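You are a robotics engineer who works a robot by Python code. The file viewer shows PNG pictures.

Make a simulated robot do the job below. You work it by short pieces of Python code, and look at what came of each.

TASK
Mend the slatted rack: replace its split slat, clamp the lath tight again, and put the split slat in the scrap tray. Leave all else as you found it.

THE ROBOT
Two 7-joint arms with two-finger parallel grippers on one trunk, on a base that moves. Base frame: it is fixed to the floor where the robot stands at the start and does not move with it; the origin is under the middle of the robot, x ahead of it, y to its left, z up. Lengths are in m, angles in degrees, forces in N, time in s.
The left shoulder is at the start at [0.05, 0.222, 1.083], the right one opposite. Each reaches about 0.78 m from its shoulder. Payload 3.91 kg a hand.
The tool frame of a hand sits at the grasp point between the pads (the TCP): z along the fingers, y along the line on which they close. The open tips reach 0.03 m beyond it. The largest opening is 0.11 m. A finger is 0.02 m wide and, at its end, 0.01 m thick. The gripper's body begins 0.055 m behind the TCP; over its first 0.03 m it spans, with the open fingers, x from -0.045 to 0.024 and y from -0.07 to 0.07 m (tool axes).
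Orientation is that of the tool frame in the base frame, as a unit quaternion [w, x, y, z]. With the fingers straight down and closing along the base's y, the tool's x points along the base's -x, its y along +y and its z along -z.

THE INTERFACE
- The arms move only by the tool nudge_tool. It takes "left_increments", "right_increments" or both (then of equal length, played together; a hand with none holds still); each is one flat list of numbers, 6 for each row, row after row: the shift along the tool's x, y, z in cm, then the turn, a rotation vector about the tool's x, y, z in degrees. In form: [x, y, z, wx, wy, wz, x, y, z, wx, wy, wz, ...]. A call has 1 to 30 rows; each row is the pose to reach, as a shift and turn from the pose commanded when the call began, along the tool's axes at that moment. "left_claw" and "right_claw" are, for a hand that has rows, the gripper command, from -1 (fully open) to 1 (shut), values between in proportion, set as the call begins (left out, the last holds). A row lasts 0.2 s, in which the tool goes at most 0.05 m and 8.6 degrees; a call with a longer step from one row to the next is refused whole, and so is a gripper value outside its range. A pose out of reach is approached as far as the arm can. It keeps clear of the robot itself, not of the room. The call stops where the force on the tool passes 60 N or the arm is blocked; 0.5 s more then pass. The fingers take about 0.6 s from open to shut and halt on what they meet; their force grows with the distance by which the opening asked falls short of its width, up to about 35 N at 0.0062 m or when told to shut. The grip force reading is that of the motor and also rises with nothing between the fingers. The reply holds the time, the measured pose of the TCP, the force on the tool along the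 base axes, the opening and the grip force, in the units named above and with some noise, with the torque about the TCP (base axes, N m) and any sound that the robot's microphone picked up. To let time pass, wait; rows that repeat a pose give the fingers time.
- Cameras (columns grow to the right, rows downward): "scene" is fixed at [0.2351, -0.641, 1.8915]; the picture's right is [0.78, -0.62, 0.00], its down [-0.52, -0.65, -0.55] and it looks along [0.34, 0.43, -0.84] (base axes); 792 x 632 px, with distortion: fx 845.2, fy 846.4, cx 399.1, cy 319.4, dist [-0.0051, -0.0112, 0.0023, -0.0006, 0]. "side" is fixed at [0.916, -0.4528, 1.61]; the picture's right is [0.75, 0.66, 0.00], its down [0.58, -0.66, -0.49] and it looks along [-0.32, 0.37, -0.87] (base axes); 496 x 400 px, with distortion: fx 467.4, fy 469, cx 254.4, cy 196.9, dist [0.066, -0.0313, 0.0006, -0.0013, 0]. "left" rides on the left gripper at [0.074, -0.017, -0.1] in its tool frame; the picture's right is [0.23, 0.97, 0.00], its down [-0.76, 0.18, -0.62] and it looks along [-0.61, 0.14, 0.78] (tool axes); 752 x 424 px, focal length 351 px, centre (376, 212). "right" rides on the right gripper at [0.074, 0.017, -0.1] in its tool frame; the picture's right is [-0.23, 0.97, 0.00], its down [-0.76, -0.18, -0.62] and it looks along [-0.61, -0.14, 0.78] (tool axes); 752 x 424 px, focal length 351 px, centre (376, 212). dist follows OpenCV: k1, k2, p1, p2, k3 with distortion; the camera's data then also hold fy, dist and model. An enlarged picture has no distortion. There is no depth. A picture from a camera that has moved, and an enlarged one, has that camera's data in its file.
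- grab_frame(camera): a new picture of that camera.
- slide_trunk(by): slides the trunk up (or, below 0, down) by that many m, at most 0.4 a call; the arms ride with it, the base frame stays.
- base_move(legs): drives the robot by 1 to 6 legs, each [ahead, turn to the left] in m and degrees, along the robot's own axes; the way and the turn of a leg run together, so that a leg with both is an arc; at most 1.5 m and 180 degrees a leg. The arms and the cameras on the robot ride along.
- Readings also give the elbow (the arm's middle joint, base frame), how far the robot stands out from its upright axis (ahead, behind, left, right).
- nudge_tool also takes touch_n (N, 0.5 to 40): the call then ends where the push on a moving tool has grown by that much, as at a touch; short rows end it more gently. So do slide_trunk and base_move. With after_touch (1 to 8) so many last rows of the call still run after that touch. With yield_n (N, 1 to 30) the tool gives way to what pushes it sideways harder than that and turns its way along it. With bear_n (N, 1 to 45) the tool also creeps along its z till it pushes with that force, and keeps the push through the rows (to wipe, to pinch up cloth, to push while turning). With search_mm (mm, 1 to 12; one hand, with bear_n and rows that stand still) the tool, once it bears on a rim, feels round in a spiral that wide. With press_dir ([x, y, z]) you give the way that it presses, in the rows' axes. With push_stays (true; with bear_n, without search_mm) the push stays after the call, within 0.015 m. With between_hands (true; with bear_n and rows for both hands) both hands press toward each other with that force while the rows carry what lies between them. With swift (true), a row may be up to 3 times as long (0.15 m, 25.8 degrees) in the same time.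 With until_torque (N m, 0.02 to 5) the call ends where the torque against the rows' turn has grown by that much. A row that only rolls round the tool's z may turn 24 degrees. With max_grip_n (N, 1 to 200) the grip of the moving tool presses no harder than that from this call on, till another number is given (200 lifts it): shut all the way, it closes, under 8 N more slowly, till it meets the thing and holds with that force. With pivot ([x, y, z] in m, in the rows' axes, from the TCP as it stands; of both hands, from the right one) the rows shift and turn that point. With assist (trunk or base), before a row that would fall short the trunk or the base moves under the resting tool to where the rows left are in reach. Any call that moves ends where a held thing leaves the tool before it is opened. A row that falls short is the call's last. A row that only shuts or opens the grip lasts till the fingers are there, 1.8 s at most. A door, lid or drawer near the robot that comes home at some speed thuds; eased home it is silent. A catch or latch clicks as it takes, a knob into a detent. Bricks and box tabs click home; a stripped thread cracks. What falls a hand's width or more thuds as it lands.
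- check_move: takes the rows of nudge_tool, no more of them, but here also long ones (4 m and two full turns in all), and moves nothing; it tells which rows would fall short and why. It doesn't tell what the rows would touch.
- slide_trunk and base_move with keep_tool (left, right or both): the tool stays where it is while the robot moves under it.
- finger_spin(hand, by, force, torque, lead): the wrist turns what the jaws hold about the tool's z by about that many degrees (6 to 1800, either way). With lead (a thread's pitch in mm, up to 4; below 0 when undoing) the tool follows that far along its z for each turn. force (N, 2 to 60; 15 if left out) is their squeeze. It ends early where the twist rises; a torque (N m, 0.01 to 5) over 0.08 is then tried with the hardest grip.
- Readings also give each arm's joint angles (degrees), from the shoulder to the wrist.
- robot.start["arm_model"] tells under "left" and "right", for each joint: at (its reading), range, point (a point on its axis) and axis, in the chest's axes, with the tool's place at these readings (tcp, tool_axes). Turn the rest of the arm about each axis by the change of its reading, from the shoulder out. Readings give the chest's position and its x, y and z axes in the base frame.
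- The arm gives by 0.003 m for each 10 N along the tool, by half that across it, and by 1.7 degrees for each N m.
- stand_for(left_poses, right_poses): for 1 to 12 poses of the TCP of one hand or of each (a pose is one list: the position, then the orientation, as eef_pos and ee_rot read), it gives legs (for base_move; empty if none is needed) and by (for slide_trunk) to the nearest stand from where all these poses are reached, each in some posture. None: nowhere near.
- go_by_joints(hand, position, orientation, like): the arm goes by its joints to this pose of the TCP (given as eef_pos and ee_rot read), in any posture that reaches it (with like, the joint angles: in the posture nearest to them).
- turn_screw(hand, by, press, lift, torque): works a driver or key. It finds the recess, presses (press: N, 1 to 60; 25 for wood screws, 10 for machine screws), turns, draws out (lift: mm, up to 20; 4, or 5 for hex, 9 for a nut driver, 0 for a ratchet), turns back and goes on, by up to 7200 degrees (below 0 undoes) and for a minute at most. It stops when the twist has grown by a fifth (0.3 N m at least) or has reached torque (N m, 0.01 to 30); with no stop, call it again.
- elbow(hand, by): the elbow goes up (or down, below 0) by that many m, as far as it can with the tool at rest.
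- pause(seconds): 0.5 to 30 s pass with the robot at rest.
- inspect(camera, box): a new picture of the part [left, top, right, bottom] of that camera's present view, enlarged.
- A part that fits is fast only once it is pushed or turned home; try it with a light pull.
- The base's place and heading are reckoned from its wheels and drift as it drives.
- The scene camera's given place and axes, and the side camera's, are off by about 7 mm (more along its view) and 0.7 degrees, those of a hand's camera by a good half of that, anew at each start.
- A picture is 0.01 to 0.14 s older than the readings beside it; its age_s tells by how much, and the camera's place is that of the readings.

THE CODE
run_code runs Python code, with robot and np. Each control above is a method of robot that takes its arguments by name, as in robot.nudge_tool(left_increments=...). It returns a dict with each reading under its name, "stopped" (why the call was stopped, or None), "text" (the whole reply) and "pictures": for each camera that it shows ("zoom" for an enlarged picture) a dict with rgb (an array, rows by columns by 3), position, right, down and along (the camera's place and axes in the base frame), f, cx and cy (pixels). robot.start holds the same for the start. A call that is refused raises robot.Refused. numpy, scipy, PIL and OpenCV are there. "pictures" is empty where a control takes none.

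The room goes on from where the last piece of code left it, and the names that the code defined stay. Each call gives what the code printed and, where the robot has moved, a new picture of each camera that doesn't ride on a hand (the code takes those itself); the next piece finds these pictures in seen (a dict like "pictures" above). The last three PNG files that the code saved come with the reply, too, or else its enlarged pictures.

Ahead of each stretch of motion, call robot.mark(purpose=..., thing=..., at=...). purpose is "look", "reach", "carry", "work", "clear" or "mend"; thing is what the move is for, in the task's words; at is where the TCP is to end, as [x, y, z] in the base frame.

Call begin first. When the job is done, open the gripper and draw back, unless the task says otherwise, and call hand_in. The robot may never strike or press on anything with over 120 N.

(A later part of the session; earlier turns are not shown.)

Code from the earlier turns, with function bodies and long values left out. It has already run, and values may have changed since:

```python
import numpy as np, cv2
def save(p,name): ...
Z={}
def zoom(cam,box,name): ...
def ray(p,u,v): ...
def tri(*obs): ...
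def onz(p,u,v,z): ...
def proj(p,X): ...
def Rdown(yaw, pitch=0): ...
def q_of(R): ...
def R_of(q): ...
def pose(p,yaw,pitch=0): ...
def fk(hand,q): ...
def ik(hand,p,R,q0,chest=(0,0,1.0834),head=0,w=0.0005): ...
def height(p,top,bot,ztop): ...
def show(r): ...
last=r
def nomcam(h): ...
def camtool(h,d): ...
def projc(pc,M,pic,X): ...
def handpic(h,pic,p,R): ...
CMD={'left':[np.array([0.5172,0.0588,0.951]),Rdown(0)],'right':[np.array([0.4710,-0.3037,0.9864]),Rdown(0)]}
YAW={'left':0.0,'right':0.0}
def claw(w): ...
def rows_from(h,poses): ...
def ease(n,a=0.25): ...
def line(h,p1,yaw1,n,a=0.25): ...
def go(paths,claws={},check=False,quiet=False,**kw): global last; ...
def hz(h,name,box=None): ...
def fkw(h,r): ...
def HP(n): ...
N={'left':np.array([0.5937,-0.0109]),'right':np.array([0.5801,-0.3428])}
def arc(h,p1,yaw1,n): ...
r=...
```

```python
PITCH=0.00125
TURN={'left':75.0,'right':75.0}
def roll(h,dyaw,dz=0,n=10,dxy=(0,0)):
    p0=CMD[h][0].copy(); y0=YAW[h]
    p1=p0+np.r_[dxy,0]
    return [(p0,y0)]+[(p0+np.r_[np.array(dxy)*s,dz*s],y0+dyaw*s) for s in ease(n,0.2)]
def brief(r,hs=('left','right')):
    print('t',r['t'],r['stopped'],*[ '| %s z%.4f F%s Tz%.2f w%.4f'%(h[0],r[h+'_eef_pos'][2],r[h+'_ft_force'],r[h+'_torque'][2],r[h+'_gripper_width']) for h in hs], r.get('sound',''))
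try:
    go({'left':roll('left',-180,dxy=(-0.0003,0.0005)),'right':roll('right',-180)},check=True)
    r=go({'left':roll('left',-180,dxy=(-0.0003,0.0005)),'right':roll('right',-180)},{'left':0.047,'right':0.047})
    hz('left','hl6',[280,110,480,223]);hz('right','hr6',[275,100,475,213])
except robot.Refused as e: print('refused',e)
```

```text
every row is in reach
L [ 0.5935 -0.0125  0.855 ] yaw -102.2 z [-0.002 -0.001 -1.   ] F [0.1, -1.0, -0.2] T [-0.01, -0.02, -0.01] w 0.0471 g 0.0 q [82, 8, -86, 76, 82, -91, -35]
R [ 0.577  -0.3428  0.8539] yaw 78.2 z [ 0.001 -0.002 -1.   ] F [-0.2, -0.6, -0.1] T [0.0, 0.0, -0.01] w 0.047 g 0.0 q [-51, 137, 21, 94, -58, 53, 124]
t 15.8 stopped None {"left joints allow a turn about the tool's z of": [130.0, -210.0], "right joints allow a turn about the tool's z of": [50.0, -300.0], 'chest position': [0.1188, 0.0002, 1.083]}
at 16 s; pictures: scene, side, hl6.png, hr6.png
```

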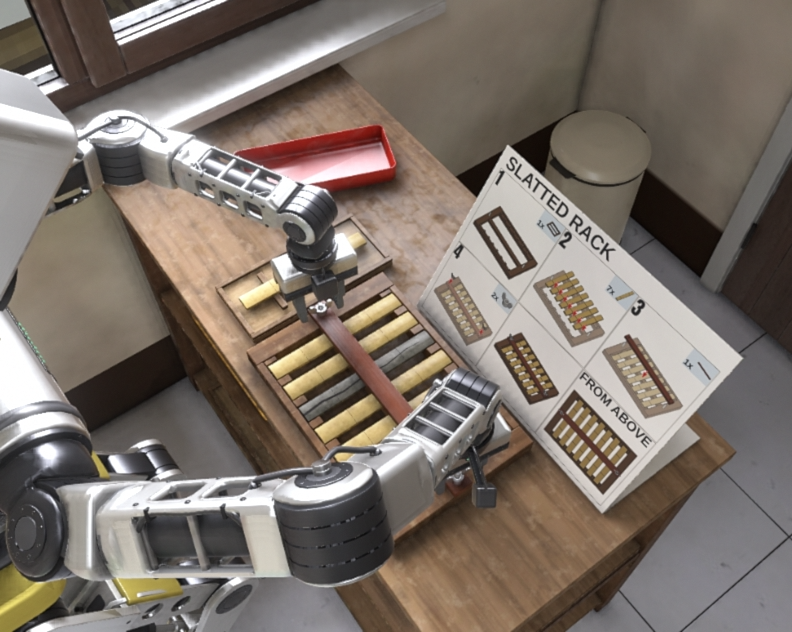

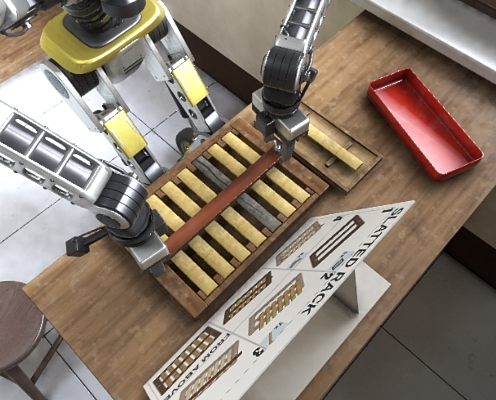

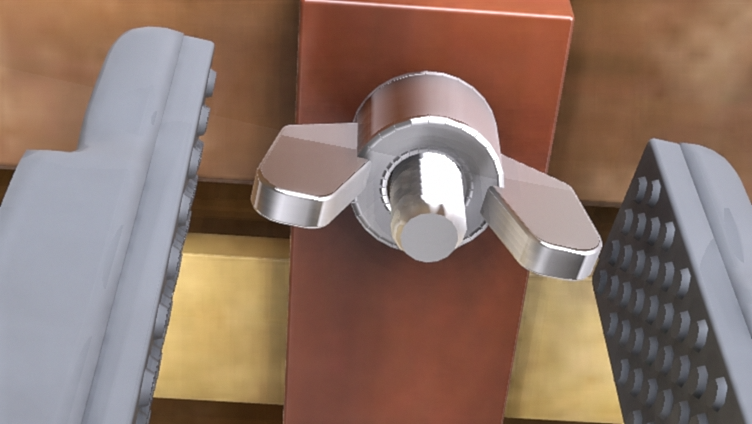

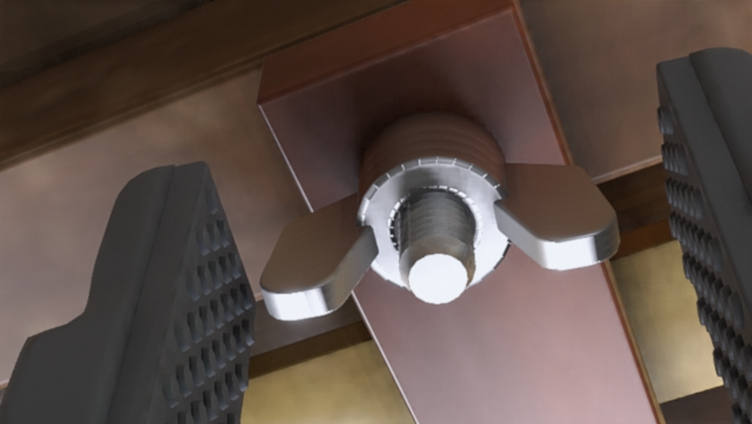

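```python
def offs(n,uv,uv0,z):
    return (onz(HP(n),*uv,z)-onz(HP(n),*uv0,z))[:2]
dl=offs('hl6',(429,237),(419,241),0.841); dr=offs('hr6',(438,278),(447,266),0.841); print(dl,dr)
END={'left':{'lo':CMD['left'][0][:2]+dl,'hi':np.array([0.5934,-0.0117])},'right':{'lo':CMD['right'][0][:2]+dr,'hi':np.array([0.5803,-0.3429])}}
ps={}
for h in ['left','right']:
    p0=np.r_[END[h]['lo'],CMD[h][0][2]]; y0=YAW[h]; p1=np.r_[END[h]['hi'],CMD[h][0][2]+PITCH/2]
    ps[h]=[(p0,y0)]*2+[(p0+(p1-p0)*s,y0+180*s) for s in ease(10,0.2)]
r=go(ps,{'left':0.0,'right':0.0})
for h in TURN: TURN[h]+=180
hz('left','hl7',[280,110,480,223]);hz('right','hr7',[275,100,475,213])
```

```text
[0.001  0.0005] [0.0014 0.0009]
L [ 0.594  -0.0111  0.8548] yaw 78.2 z [ 0.     0.003 -1.   ] F [2.8, 2.3, 0.5] T [0.01, 0.0, -0.06] w 0.0361 g 35.1 q [77, 8, -79, 76, 75, -96, 144]
R [ 0.5806 -0.3421  0.8547] yaw -101.3 z [-0.003  0.    -1.   ] F [0.6, -1.2, 0.3] T [-0.03, 0.04, -0.04] w 0.036 g 35.1 q [-57, 130, 34, 94, -69, 62, -51]
t 18.5 stopped None {"left joints allow a turn about the tool's z of": [310.0, -30.0], "right joints allow a turn about the tool's z of": [230.0, -120.0], 'chest position': [0.1189, 0.0003, 1.0825]}
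at 18 s; pictures: scene, side, hl7.png, hr7.png
```

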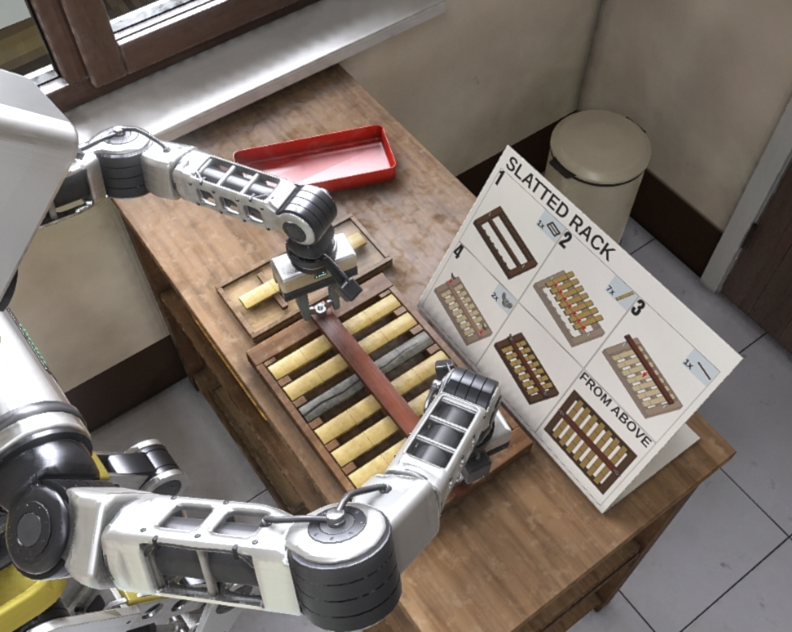

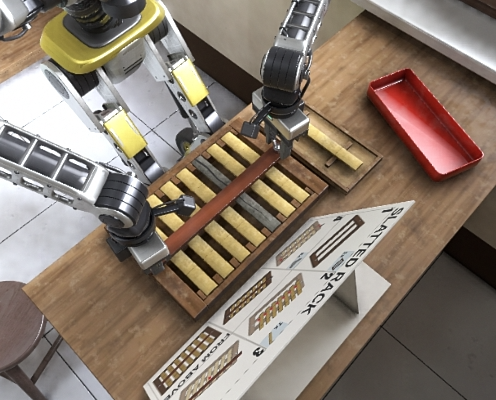

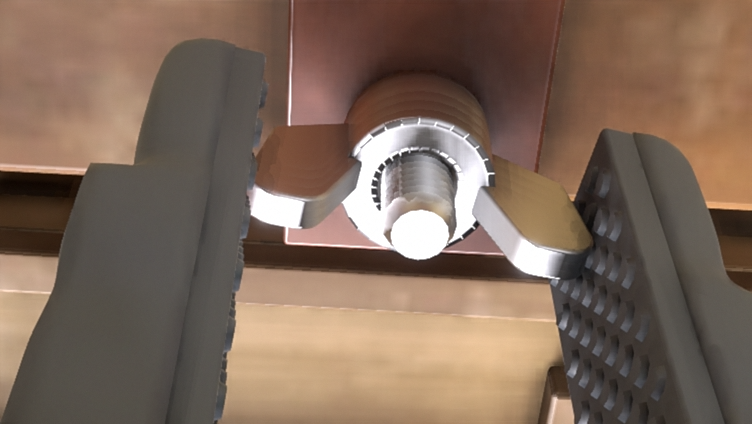

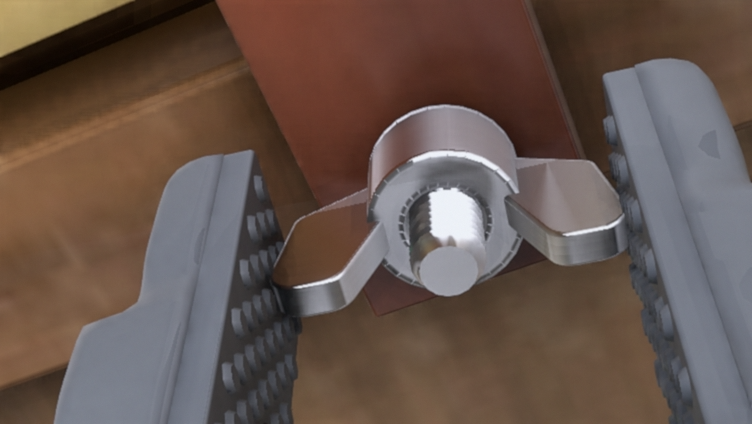

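```python
def swing(h,end,dyaw,dz=0):
    p0=CMD[h][0].copy(); y0=YAW[h]; p1=np.r_[END[h][end],p0[2]+dz]
    return [(p0,y0)]+[(p0+(p1-p0)*s,y0+dyaw*s) for s in ease(10,0.2)]
def adapt(r,h,end):
    END[h][end]=END[h][end]+np.clip(np.array(r[h+'_ft_force'][:2])*0.00007,-0.0004,0.0004)
def ok(r,hs,grip):
    if r['stopped']: return False
    for h in hs:
        if np.linalg.norm(r[h+'_ft_force'])>12: return False
        if grip and not 0.034<r[h+'_gripper_width']<0.038: return False
    return True
def undo(n,hs=('left','right')):
    for i in range(n):
        r=go({h:swing(h,'lo',-180) for h in hs},{h:0.047 for h in hs},quiet=True)
        if not ok(r,hs,False): show(r); return
        r=go({h:swing(h,'hi',180,PITCH/2) for h in hs},{h:0.0 for h in hs},quiet=True); brief(r)
        for h in hs: TURN[h]+=180; adapt(r,h,'hi')
        if not ok(r,hs,True): show(r); return
for h in END: adapt(last,h,'hi')
robot.mark(purpose='work',thing='wing nuts of the lath',at=[0.5936,-0.0116,0.860])
undo(6); print(TURN,END)
hz('left','hl8',[280,110,480,223]);hz('right','hr8',[275,100,475,213])
```

```text
t 24.6 None | l z0.8564 F[0.3, 1.8, 0.6] Tz-0.03 w0.0361 | r z0.8562 F[2.4, -1.7, 0.1] Tz-0.03 w0.0360 
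t 30.8 None | l z0.8567 F[0.2, 3.5, 0.5] Tz-0.03 w0.0361 | r z0.8563 F[-0.6, -1.8, -2.6] Tz-0.02 w0.0363 
t 37.6 None | l z0.8563 F[-0.4, -1.5, -2.2] Tz0.04 w0.0360 | r z0.8576 F[1.5, 0.8, 1.2] Tz-0.01 w0.0359 
t 43.5 None | l z0.8599 F[2.4, -1.2, 0.8] Tz-0.05 w0.0363 | r z0.8577 F[-0.7, 1.3, 0.6] Tz-0.04 w0.0362 
t 49.4 None | l z0.8586 F[1.6, 2.6, -0.4] Tz-0.02 w0.0361 | r z0.8588 F[2.6, -2.6, 0.1] Tz-0.04 w0.0363 
t 55.6 None | l z0.8585 F[1.1, -0.1, 0.0] Tz0.02 w0.0362 | r z0.8582 F[0.9, 1.7, -1.4] Tz0.04 w0.0359 
{'left': 1335.0, 'right': 1335.0} {'left': {'lo': array([ 0.5944, -0.0112]), 'hi': array([ 0.594 , -0.0112])}, 'right': {'lo': array([ 0.5815, -0.3419]), 'hi': array([ 0.5808, -0.3431])}}
at 56 s; pictures: scene, side, hl8.png, hr8.png
```

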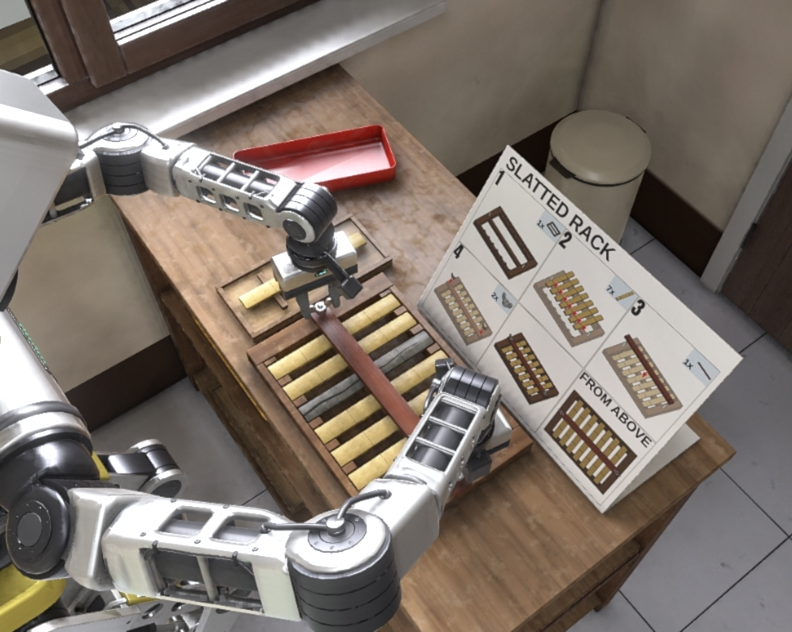

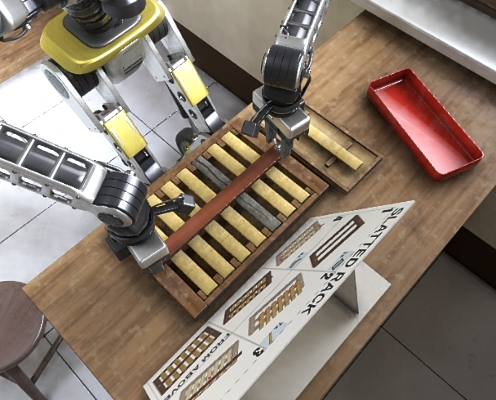

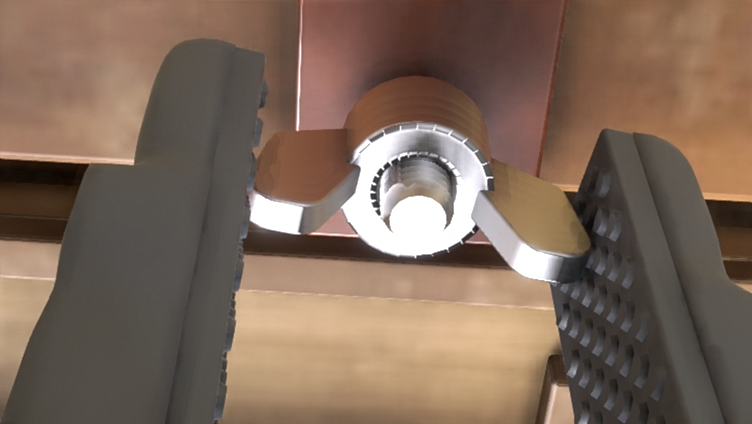

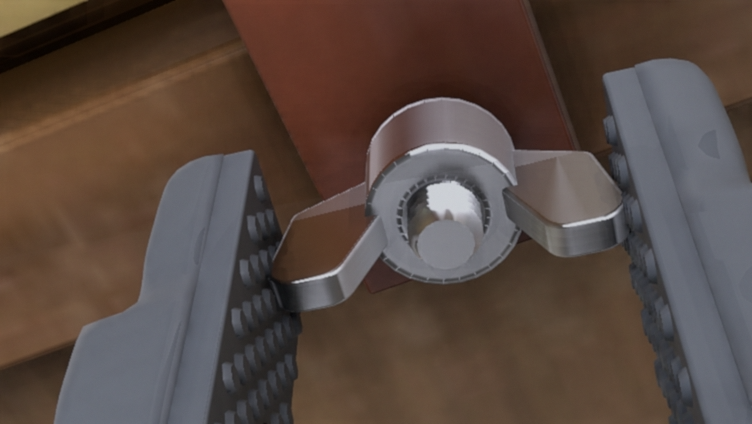

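```python
robot.mark(purpose='work',thing='wing nuts of the lath',at=[0.594,-0.0112,0.864])
undo(7); print(TURN,END)
hz('left','hl9',[280,110,480,223]);hz('right','hr9',[275,100,475,213]); zoom('scene',[290,280,360,340],'n1b')
```

```text
t 61.5 None | l z0.8595 F[1.4, -1.5, 0.7] Tz0.01 w0.0359 | r z0.8606 F[1.9, -1.7, 0.7] Tz-0.01 w0.0361 
t 67.5 None | l z0.8601 F[-0.5, -1.0, 0.5] Tz0.03 w0.0360 | r z0.8597 F[1.6, 2.1, 0.0] Tz-0.01 w0.0362 
t 73.6 None | l z0.8603 F[0.7, 0.5, 0.4] Tz-0.01 w0.0360 | r z0.8605 F[1.0, -3.1, 0.2] Tz-0.03 w0.0360 
t 79.3 None | l z0.8615 F[0.7, 0.5, -0.8] Tz-0.04 w0.0359 | r z0.8618 F[0.1, 0.2, 0.2] Tz-0.05 w0.0359 
t 85.4 None | l z0.8613 F[-0.2, -0.3, 1.3] Tz0.01 w0.0360 | r z0.8612 F[1.2, -2.6, -0.5] Tz0.01 w0.0359 
t 91.2 None | l z0.8614 F[0.3, -2.6, -0.1] Tz-0.02 w0.0362 | r z0.8625 F[2.3, 2.5, 0.5] Tz0.01 w0.0360 
t 96.9 None | l z0.8633 F[0.6, 1.8, -1.1] Tz0.00 w0.0361 | r z0.8622 F[0.7, -0.5, 0.4] Tz0.05 w0.0360 
{'left': 2595.0, 'right': 2595.0} {'left': {'lo': array([ 0.5944, -0.0112]), 'hi': array([ 0.5942, -0.0114])}, 'right': {'lo': array([ 0.5815, -0.3419]), 'hi': array([ 0.5814, -0.3434])}}
at 97 s; pictures: scene, side, hl9.png, hr9.png, n1b.png
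```

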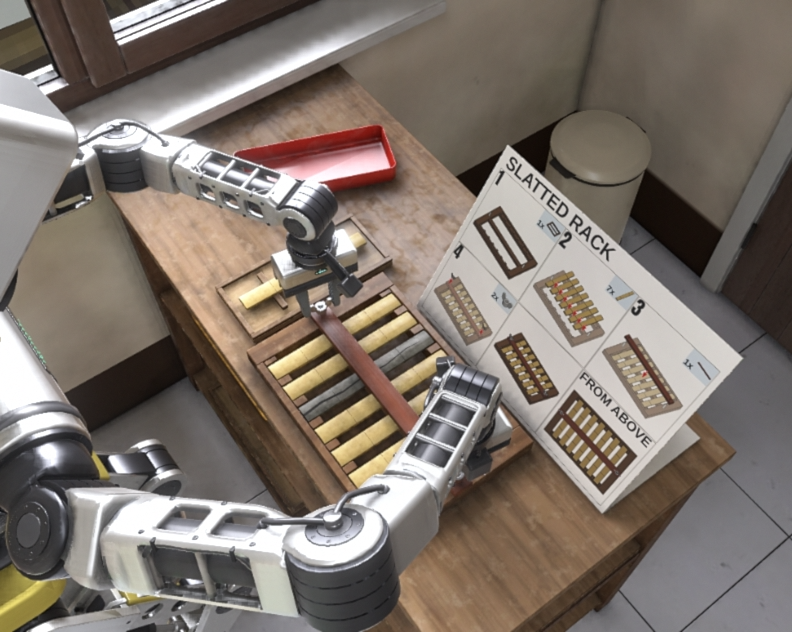

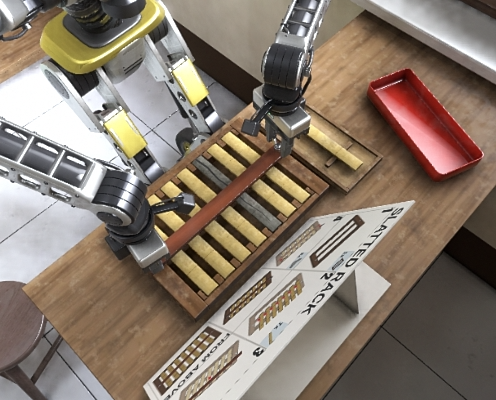

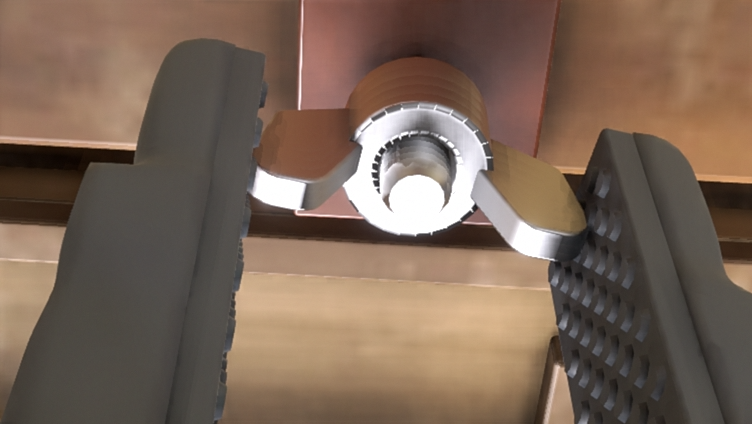

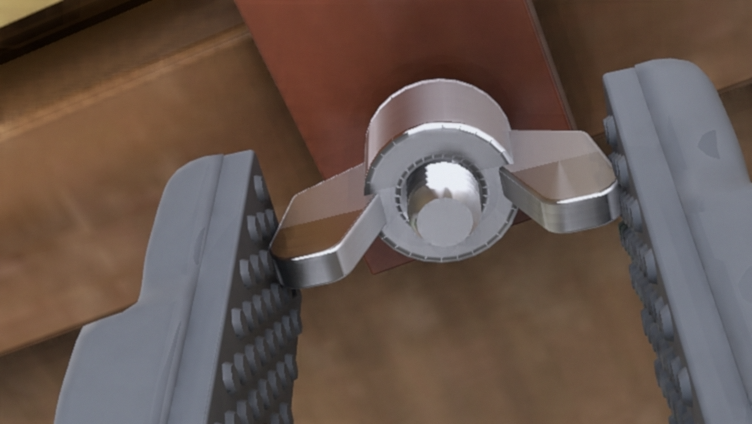

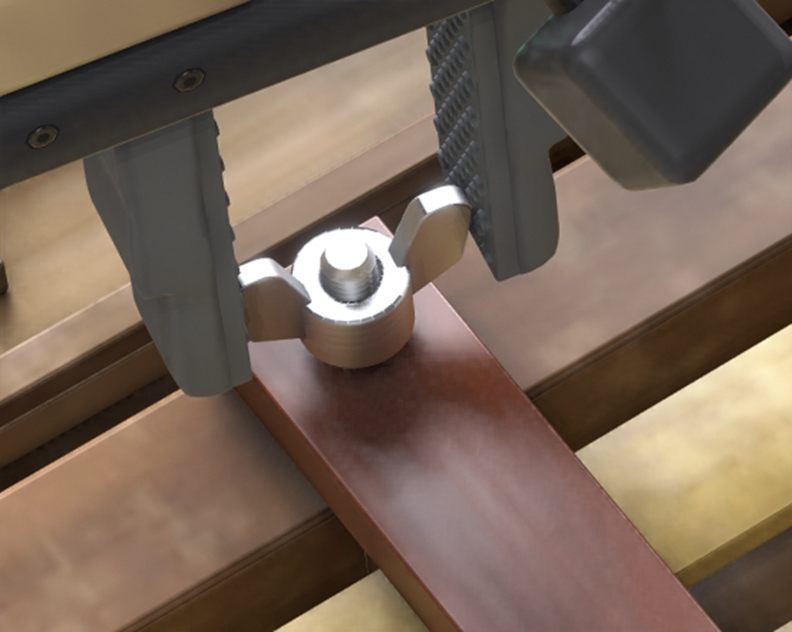

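```python
from scipy.interpolate import PchipInterpolator
def spline(h,wps,lead=0):
    # wps: list of (row index, pos, yaw); flowing path with rest at both ends
    ts=[0]+[w[0] for w in wps]; V=[np.r_[CMD[h][0],YAW[h]]]+[np.r_[w[1],w[2]] for w in wps]
    ts=[-1]+ts+[ts[-1]+1]; V=[V[0]]+V+[V[-1]]
    f=PchipInterpolator(ts,np.array(V)); out=[(CMD[h][0].copy(),YAW[h])]*lead
    for t in range(1,ts[-2]+1):
        v=f(t); out.append((v[:3],float(v[3])))
    return out
def steps(ps):
    P=np.array([q[0] for q in ps]); Y=np.array([q[1] for q in ps]); return np.linalg.norm(np.diff(P,axis=0),axis=1).max(), np.abs(np.diff(Y)).max()
NUT={h:(END[h]['hi'].copy(),YAW[h]) for h in END}; print(NUT,CMD)
PL=spline('left',[(5,[0.5942,-0.0114,0.890],70),(8,[0.591,-0.022,0.897],55),(19,[0.556,-0.125,0.880],2),(26,[0.553,-0.1332,0.857],-2.5)],lead=1)
PR=spline('right',[(5,[0.5814,-0.3434,0.890],-128),(8,[0.5814,-0.338,0.897],-150),(19,[0.5836,-0.286,0.885],-232),(26,[0.5838,-0.282,0.866],-272.5)],lead=1)
print(steps(PL),steps(PR))
go({'left':PL,'right':PR},check=True)
```

```text
{'left': (array([ 0.5942, -0.0114]), np.float64(78.0)), 'right': (array([ 0.5814, -0.3434]), np.float64(-101.5))} {'left': [array([ 0.5941, -0.0115,  0.8642]), Rotation.from_matrix(array([[-0.2079, -0.9781,  0.    ],
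                            [-0.9781,  0.2079,  0.    ],
                            [-0.    ,  0.    , -1.    ]]))], 'right': [array([ 0.5813, -0.3433,  0.864 ]), Rotation.from_matrix(array([[ 0.1994,  0.9799,  0.    ],
                            [ 0.9799, -0.1994,  0.    ],
                            [ 0.    ,  0.    , -1.    ]]))]}
(np.float64(0.013169122465462483), np.float64(6.059596161947901)) (np.float64(0.006932321440839414), np.float64(7.782673822888398))
every row is in reach
at 97 s; pictures: scene, side
```

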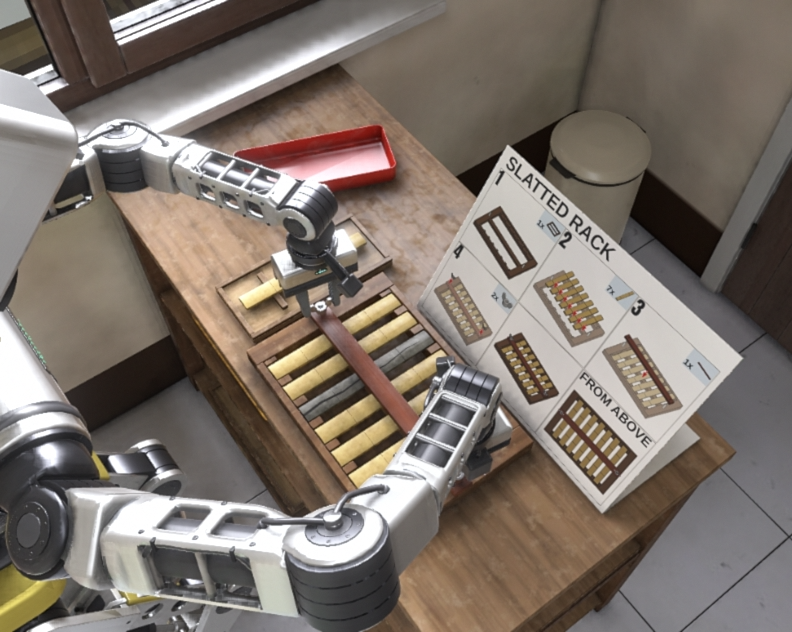

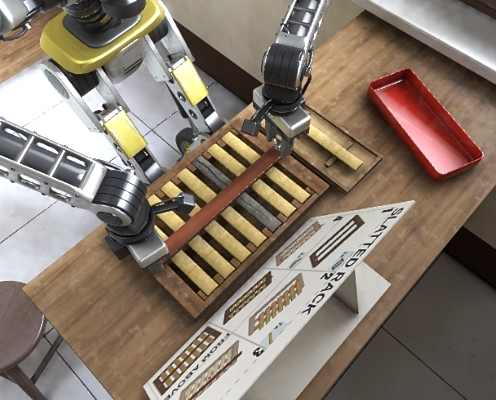

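```python
PR=spline('right',[(5,[0.5814,-0.3434,0.888],-128),(8,[0.5814,-0.342,0.895],-150),(20,[0.5826,-0.312,0.889],-241),(24,[0.5836,-0.288,0.877],-268),(26,[0.5838,-0.282,0.870],-272.5)],lead=1)
print(steps(PR))
robot.mark(purpose='reach',thing='split slat (left hand) and lath (right hand)',at=[0.553,-0.1332,0.857])
r=go({'left':PL,'right':PR},{'left':0.047,'right':0.047})
hz('left','hl10',[200,0,560,203]);hz('right','hr10',[200,30,560,233])
p=robot.grab_frame(camera='left')['pictures']['left']; save(p,'left.png'); p['cmd']=tuple(CMD['left']); p['h']='left'; Z['L10']=p
```

```text
(np.float64(0.007729421834255499), np.float64(7.839953846348095))
L [ 0.5545 -0.1323  0.8566] yaw -2.3 z [ 0.002  0.002 -1.   ] F [0.5, -0.4, -0.6] T [0.0, 0.01, -0.03] w 0.047 g 0.1 q [81, -13, -85, 61, 78, -92, 71]
R [ 0.5839 -0.2817  0.8689] yaw 87.3 z [ 0.001 -0.001 -1.   ] F [0.0, 0.1, 0.3] T [0.0, 0.04, 0.03] w 0.0473 g 0.1 q [-54, 140, 31, 97, -62, 57, 127]
t 103.0 stopped None {"left joints allow a turn about the tool's z of": [240.0, -100.0], "right joints allow a turn about the tool's z of": [50.0, -300.0], 'chest position': [0.1183, 0.0007, 1.0842]}
at 103 s; pictures: scene, side, hl10.png, hr10.png, left.png
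```

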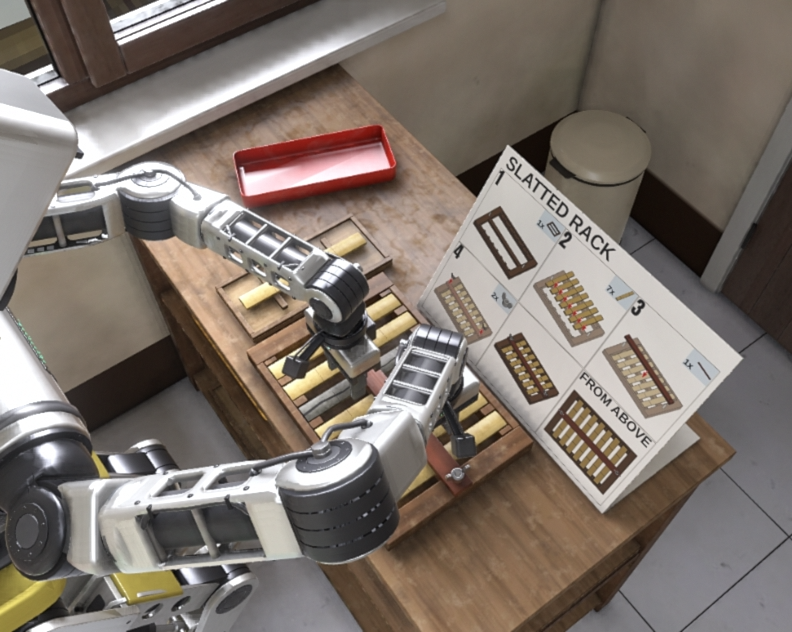

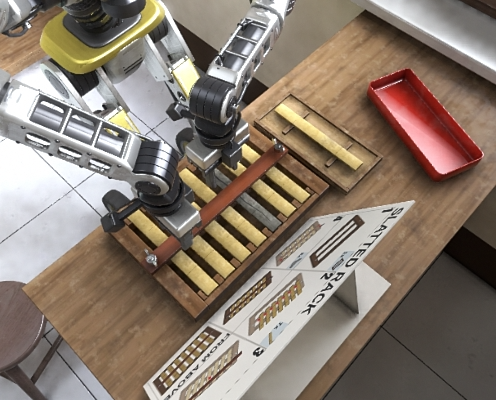

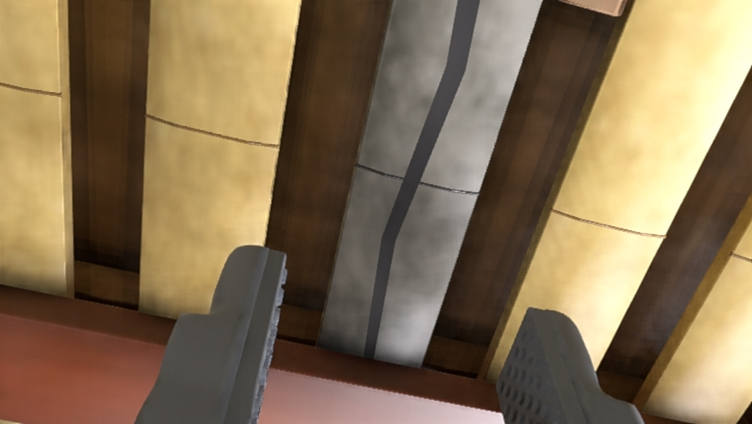

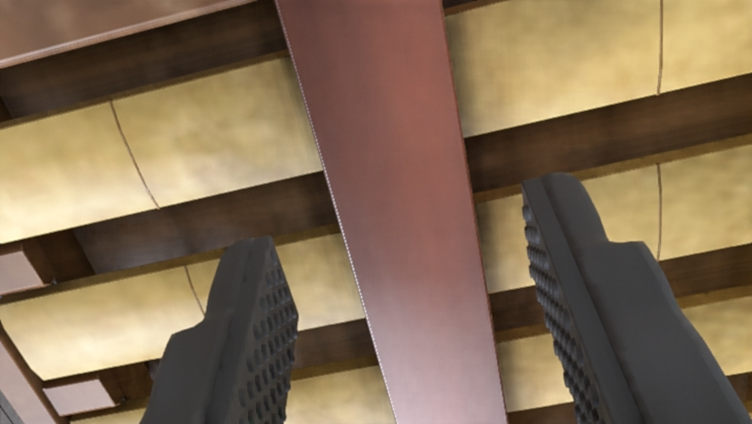

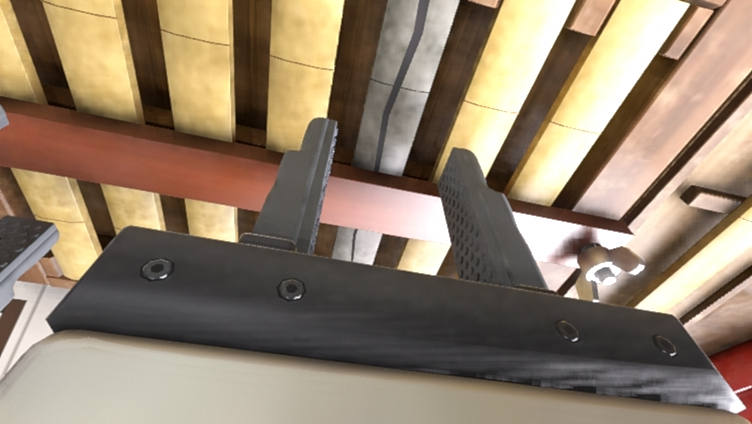

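```python
P=HP('hl10')
for name,uv in [('slat R node',(357,165)),('slat L node',(479,193)),('slat R lath',(319,343)),('slat L lath',(422,366)),('R top',(393,2)),('L top',(541,2)),('nb R',(279,146)),('nb L',(553,210))]:
    print(name,onz(P,*uv,0.8055))
print('node tri',tri((P,357,165),(dict(Z['e1'],position=Z['e1']['position']+np.array([0.0045,-0.0025,-0.002])),596,249)))
print('lath near top',onz(P,300,372,0.8195),onz(P,480,409,0.8195))
P=HP('hr10')
for uv in [(276,2),(394,420),(441,2),(506,420)]: print('lath',onz(P,*uv,0.8195))
for uv in [(158,208),(320,172),(186,265),(466,138),(658,95),(658,164)]: print('gap',onz(P,*uv,0.8055))
zoom('side',[245,120,315,180],'s1b');zoom('scene',[420,445,495,505],'n2b');zoom('side',[130,110,280,260],'two')
```

```text
slat R node [ 0.5309 -0.1459  0.8055]
slat L node [ 0.5318 -0.1201  0.8055]
slat R lath [ 0.5735 -0.1474  0.8055]
slat L lath [ 0.5752 -0.1219  0.8055]
R top [ 0.5017 -0.1447  0.8055]
L top [ 0.4968 -0.1189  0.8055]
nb R [ 0.5302 -0.1618  0.8055]
nb L [ 0.5323 -0.1039  0.8055]
node tri (array([ 0.529 , -0.1462,  0.8102]), [0.0004, 0.0004])
lath near top [ 0.5732 -0.1509  0.8195] [ 0.5754 -0.1089  0.8195]
lath [ 0.5958 -0.3273  0.8195]
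lath [ 0.6006 -0.222   0.8195]
lath [ 0.5667 -0.3191  0.8195]
lath [ 0.5714 -0.2139  0.8195]
gap [ 0.6407 -0.2906  0.8055]
gap [ 0.6007 -0.2887  0.8055]
gap [ 0.6407 -0.2746  0.8055]
gap [ 0.5667 -0.2874  0.8055]
gap [ 0.525  -0.2855  0.8055]
gap [ 0.5255 -0.2696  0.8055]
at 103 s; pictures: s1b.png, n2b.png, two.png
```

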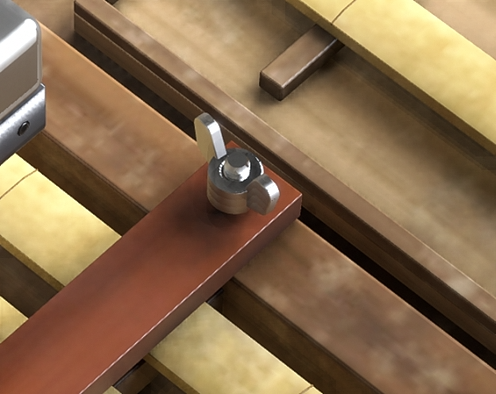

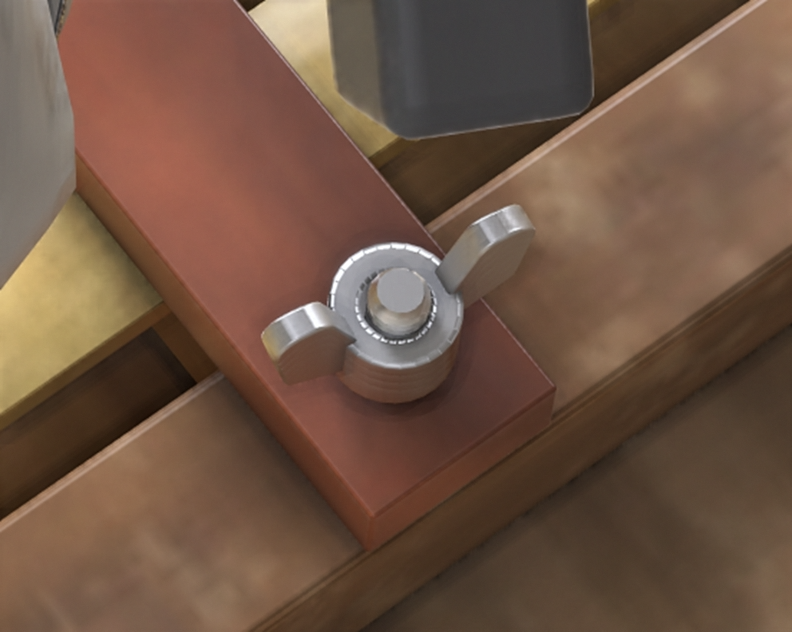

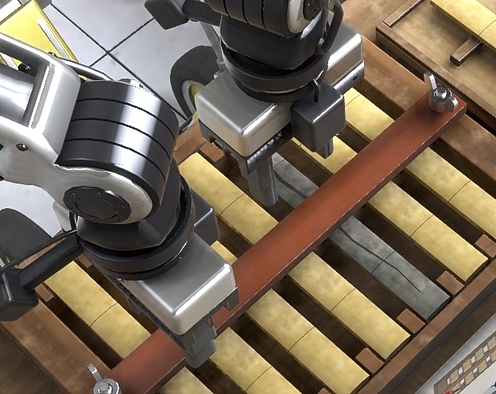

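```python
robot.mark(purpose='reach',thing='split slat (left hand) and lath (right hand)',at=[0.553,-0.134,0.828])
r=go({'left':arc('left',[0.553,-0.134,0.828],-2.6,8),'right':arc('right',[0.5832,-0.280,0.839],-272.5,8)},{'left':0.032,'right':0.040},touch_n=5)
hz('left','hl11',[250,70,510,217]);hz('right','hr11',[250,70,510,217]);zoom('side',[130,150,250,260],'two')
```

```text
L [ 0.5522 -0.1335  0.827 ] yaw -2.3 z [ 0.002  0.002 -1.   ] F [0.3, -0.2, 0.3] T [-0.02, 0.0, -0.01] w 0.0321 g 0.1 q [78, -13, -87, 60, 77, -89, 70]
R [ 0.5826 -0.2785  0.8381] yaw 87.7 z [ 0.003 -0.    -1.   ] F [0.0, 0.0, -0.4] T [-0.01, 0.02, -0.01] w 0.04 g 0.1 q [-58, 141, 30, 96, -64, 52, 128]
t 105.1 stopped None {"left joints allow a turn about the tool's z of": [240.0, -100.0], "right joints allow a turn about the tool's z of": [50.0, -300.0], 'chest position': [0.1194, 0.0004, 1.0865]}
at 105 s; pictures: scene, side, hl11.png, hr11.png, two.png
```

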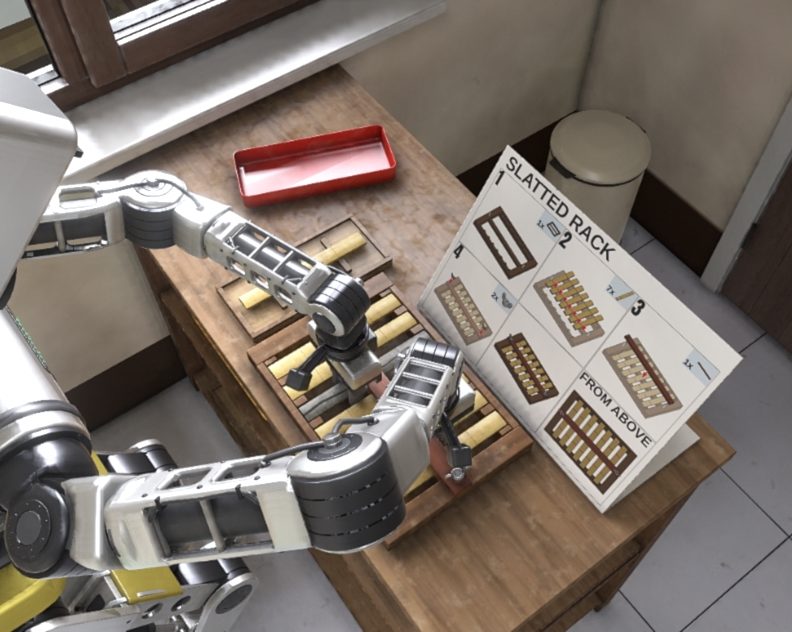

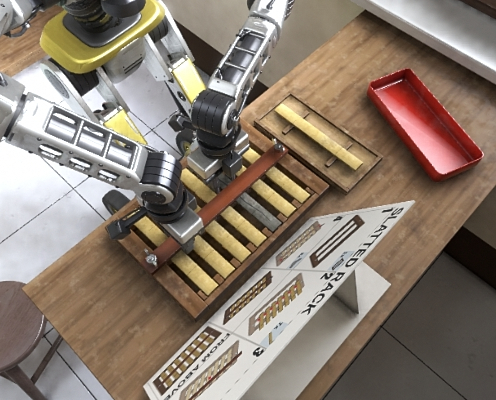

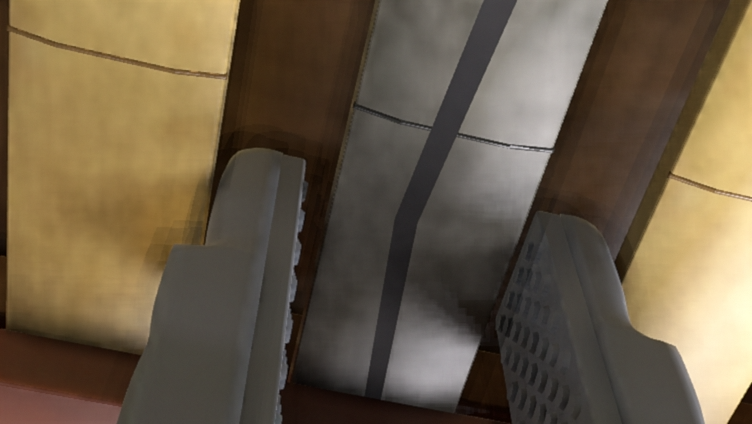

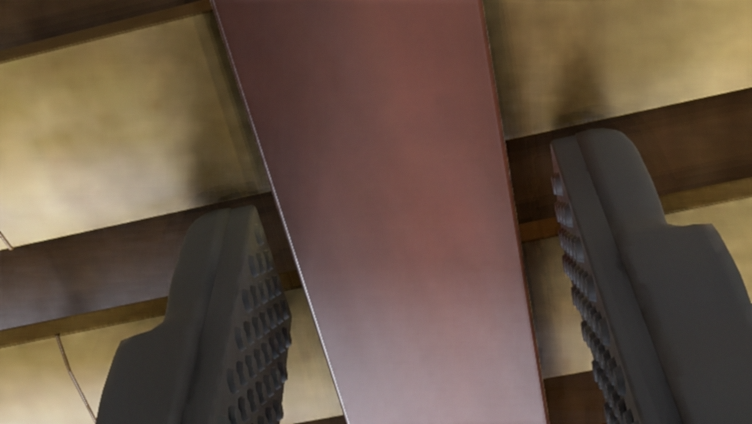

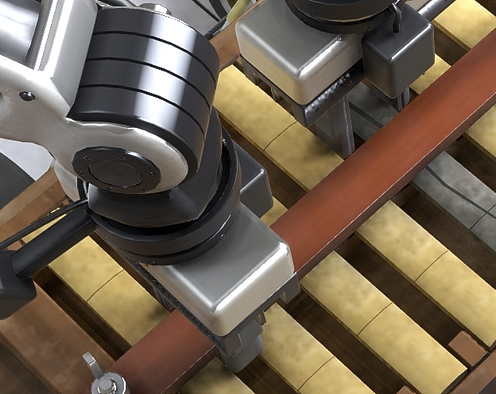

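```python
print(tri((HP('hl10'),357,165),(HP('hl11'),355,104)),tri((HP('hl10'),479,193),(HP('hl11'),553,150)),tri((HP('hl10'),279,146),(HP('hl11'),227,76)),tri((HP('hl10'),553,210),(HP('hl11'),671,175)))
for z in [0.803,0.8055,0.808]:
    a=onz(HP('hl11'),355,104,z);b=onz(HP('hl11'),553,150,z);c=onz(HP('hl11'),227,76,z);d=onz(HP('hl11'),671,175,z); print(z,(a+b)/2,np.linalg.norm(a-b),np.linalg.norm(c-d))
for uv in [(212,2),(345,420),(482,2),(543,420)]: print('lath',onz(HP('hr11'),*uv,0.8195))
print(tri((HP('hr10'),158,208),(HP('hr11'),12,248)),tri((HP('hr10'),186,265),(HP('hr11'),57,336)))
```

```text
(array([ 0.5309, -0.1457,  0.8053]), [0.0002, 0.0002]) (array([ 0.53  , -0.1211,  0.8106]), [0.0001, 0.0001]) (array([ 0.5299, -0.1616,  0.8064]), [0.0001, 0.0001]) (array([ 0.5313, -0.1048,  0.8085]), [0.0, 0.0])
0.803 [ 0.5325 -0.1322  0.803 ] 0.026489034332638967 0.05918892712891118
0.8055 [ 0.5314 -0.1326  0.8055] 0.02595639786893438 0.05799876744092412
0.808 [ 0.5304 -0.133   0.808 ] 0.02542376140522974 0.05680860775293702
lath [ 0.5969 -0.3201  0.8195]
lath [ 0.5997 -0.258   0.8195]
lath [ 0.5677 -0.3119  0.8195]
lath [ 0.5712 -0.25    0.8195]
(array([ 0.6412, -0.2909,  0.8048]), [0.0006, 0.0006]) (array([ 0.6401, -0.2764,  0.808 ]), [0.0007, 0.0007])
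at 105 s; pictures: none, as the robot has not moved
```

```python
robot.mark(purpose='work',thing='lath',at=[0.584,-0.280,0.851])
r=go({'left':[([0.553,-0.1337,0.828],-2.6)]*3,'right':[([0.5839,-0.280,0.839],-272.5)]*3},{'left':0.0,'right':0.0})
if 0.026<r['right_gripper_width']<0.032:
    r=go({'right':line('right',[0.5839,-0.280,0.8515],-272.5,6)},touch_n=8)
zoom('side',[245,120,315,180],'s1c');zoom('scene',[420,445,495,505],'n2c')
p=robot.grab_frame(camera='left')['pictures']['left']; save(p,'left.png'); p['cmd']=tuple(CMD['left']); p['h']='left'; Z['L12']=p
```

```text
L [ 0.5521 -0.1335  0.8269] yaw -2.7 z [ 0.006  0.002 -1.   ] F [-0.2, 0.3, -0.3] T [0.02, -0.01, 0.05] w 0.0247 g 35.0 q [78, -13, -87, 60, 77, -89, 70]
R [ 0.5826 -0.2784  0.8382] yaw 87.7 z [ 0.003 -0.    -1.   ] F [-1.4, 0.0, 0.1] T [0.05, 0.0, -0.02] w 0.029 g 35.1 q [-58, 141, 30, 96, -64, 52, 128]
t 106.1 stopped None {'left_mean force': [-0.57, -0.13, -0.36], 'right_mean force': [0.14, 0.26, 0.26], "left joints allow a turn about the tool's z of": [240.0, -100.0], "right joints allow a turn about the tool's z of": [50.0, -300.0], 'chest position': [0.1194, 0.0004, 1.0865]}
L [ 0.5522 -0.1335  0.827 ] yaw -2.7 z [ 0.004  0.002 -1.   ] F [1.0, 0.1, 0.0] T [0.01, -0.04, 0.0] w 0.0247 g 34.6 q [78, -13, -87, 60, 77, -89, 70]
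R [ 0.5839 -0.2799  0.8502] yaw 87.7 z [-0.    -0.003 -1.   ] F [0.6, 0.8, -0.6] T [-0.15, 0.0, 0.01] w 0.029 g 34.8 q [-56, 141, 30, 96, -63, 54, 127]
t 107.5 stopped None {"right joints allow a turn about the tool's z of": [50.0, -300.0], 'chest position': [0.1194, 0.0004, 1.0865]}
at 108 s; pictures: scene, side, s1c.png, n2c.png, left.png
```

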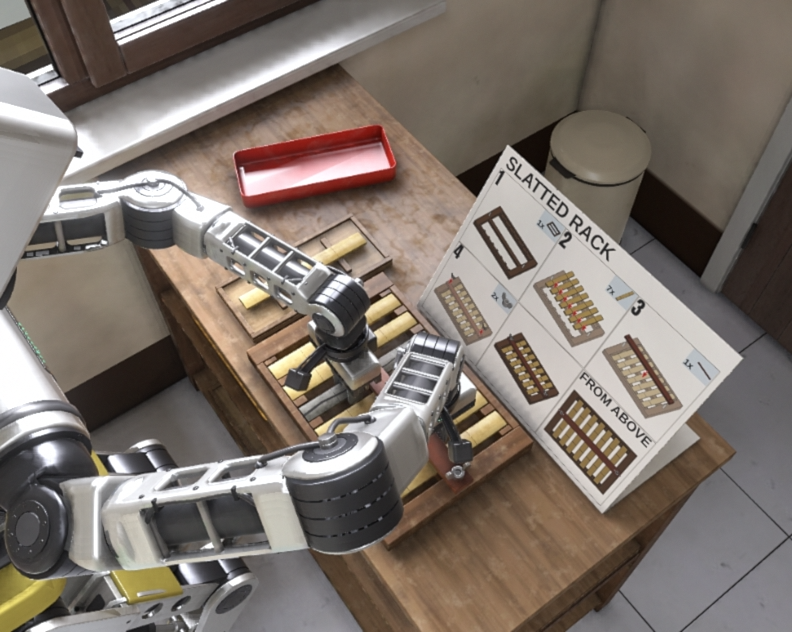

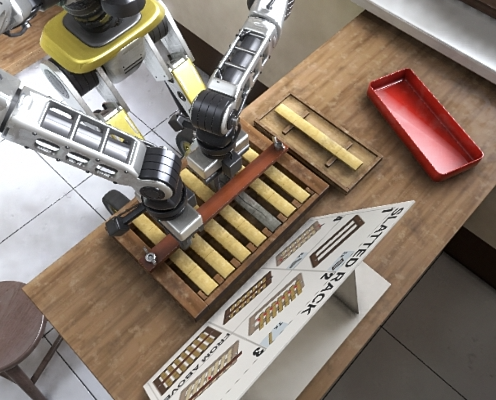

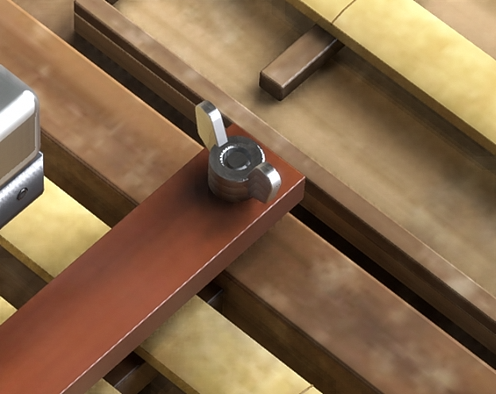

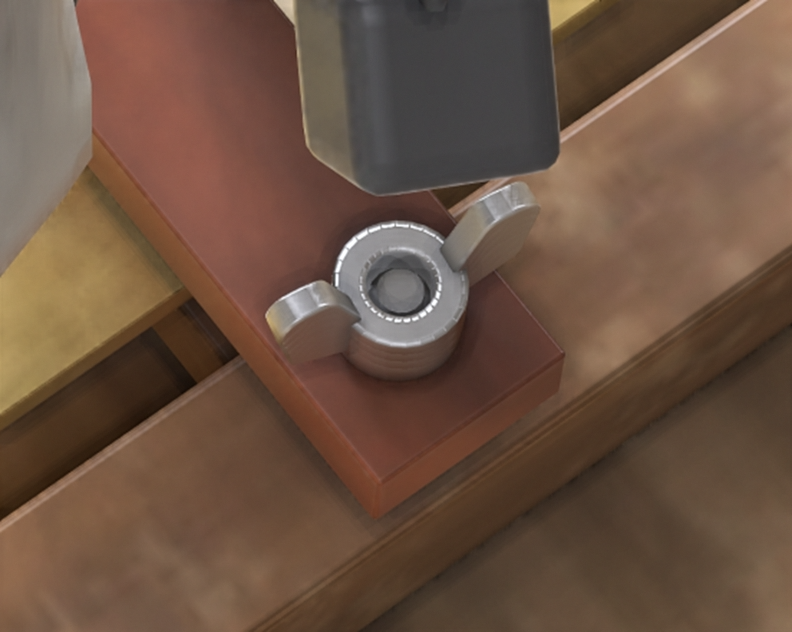

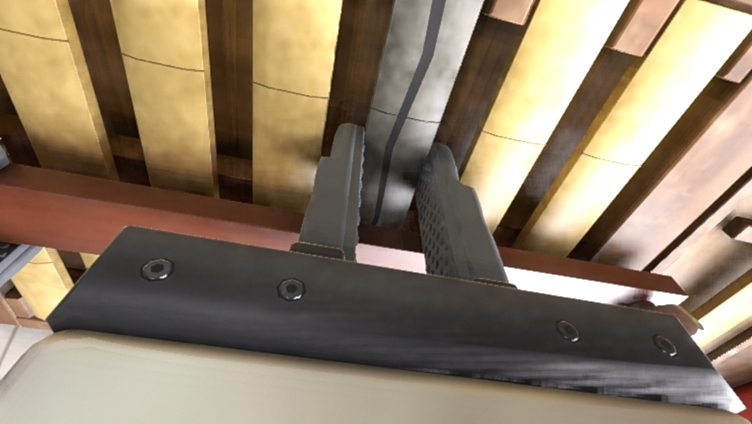

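```python
print('lift left',height(Z['s1c'],(302,195),(305,177),0.822),'right',height(Z['n2c'],(372,516),(381,481),0.820))
u=np.array([np.cos(np.radians(-2.6)),np.sin(np.radians(-2.6)),0])
G0=np.array([0.553,-0.1337,0.828])
up=np.array([0,0,1.])
pts=[(G0+up*0.008,-2.6),(G0+up*0.008-u*0.14,-2.6),(G0+up*0.03-u*0.15,-2.6),(np.array([0.42,0.0,0.885]),-2.6),(np.array([0.53,0.19,0.86]),-2.6),(np.array([0.545,0.195,0.81]),-2.6)]
go({'left':pts},check=True)
for n in ['hl1']: pass
L1=handpic('left',Z['left1'],np.array([0.5172,0.0588,0.951]),Rdown(0))
OFF=np.array([0.0045,-0.0025,-0.002])
def FX(p): return dict(p,position=np.array(p['position'])+OFF)
print('spare nL',tri((L1,445,77),(FX(Z['sp']),120,410),(FX(Z['sp_s']),123,60)),'nR',tri((L1,410,69),(FX(Z['sp']),155,455),(FX(Z['sp_s']),98,82)))
print('table z', height(Z['sp'],(180,582),(187,599),0.797), height(Z['b'] if 'b' in Z else Z['sp'],(759,249),(759,271),0.798), height(Z['t_c'],(120,438),(127,487),0.8206))
```

```text
lift left -0.009653585050348523 right -0.01185185153154944
every row is in reach
spare nL (array([0.5138, 0.1004, 0.8054]), [0.0014, 0.0013, 0.0006]) nR (array([0.5135, 0.0751, 0.8055]), [0.0006, 0.0011, 0.0006])
table z 0.012257813584479194 0.014206826684411755 0.031016012540079352
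at 108 s; pictures: scene, side
```

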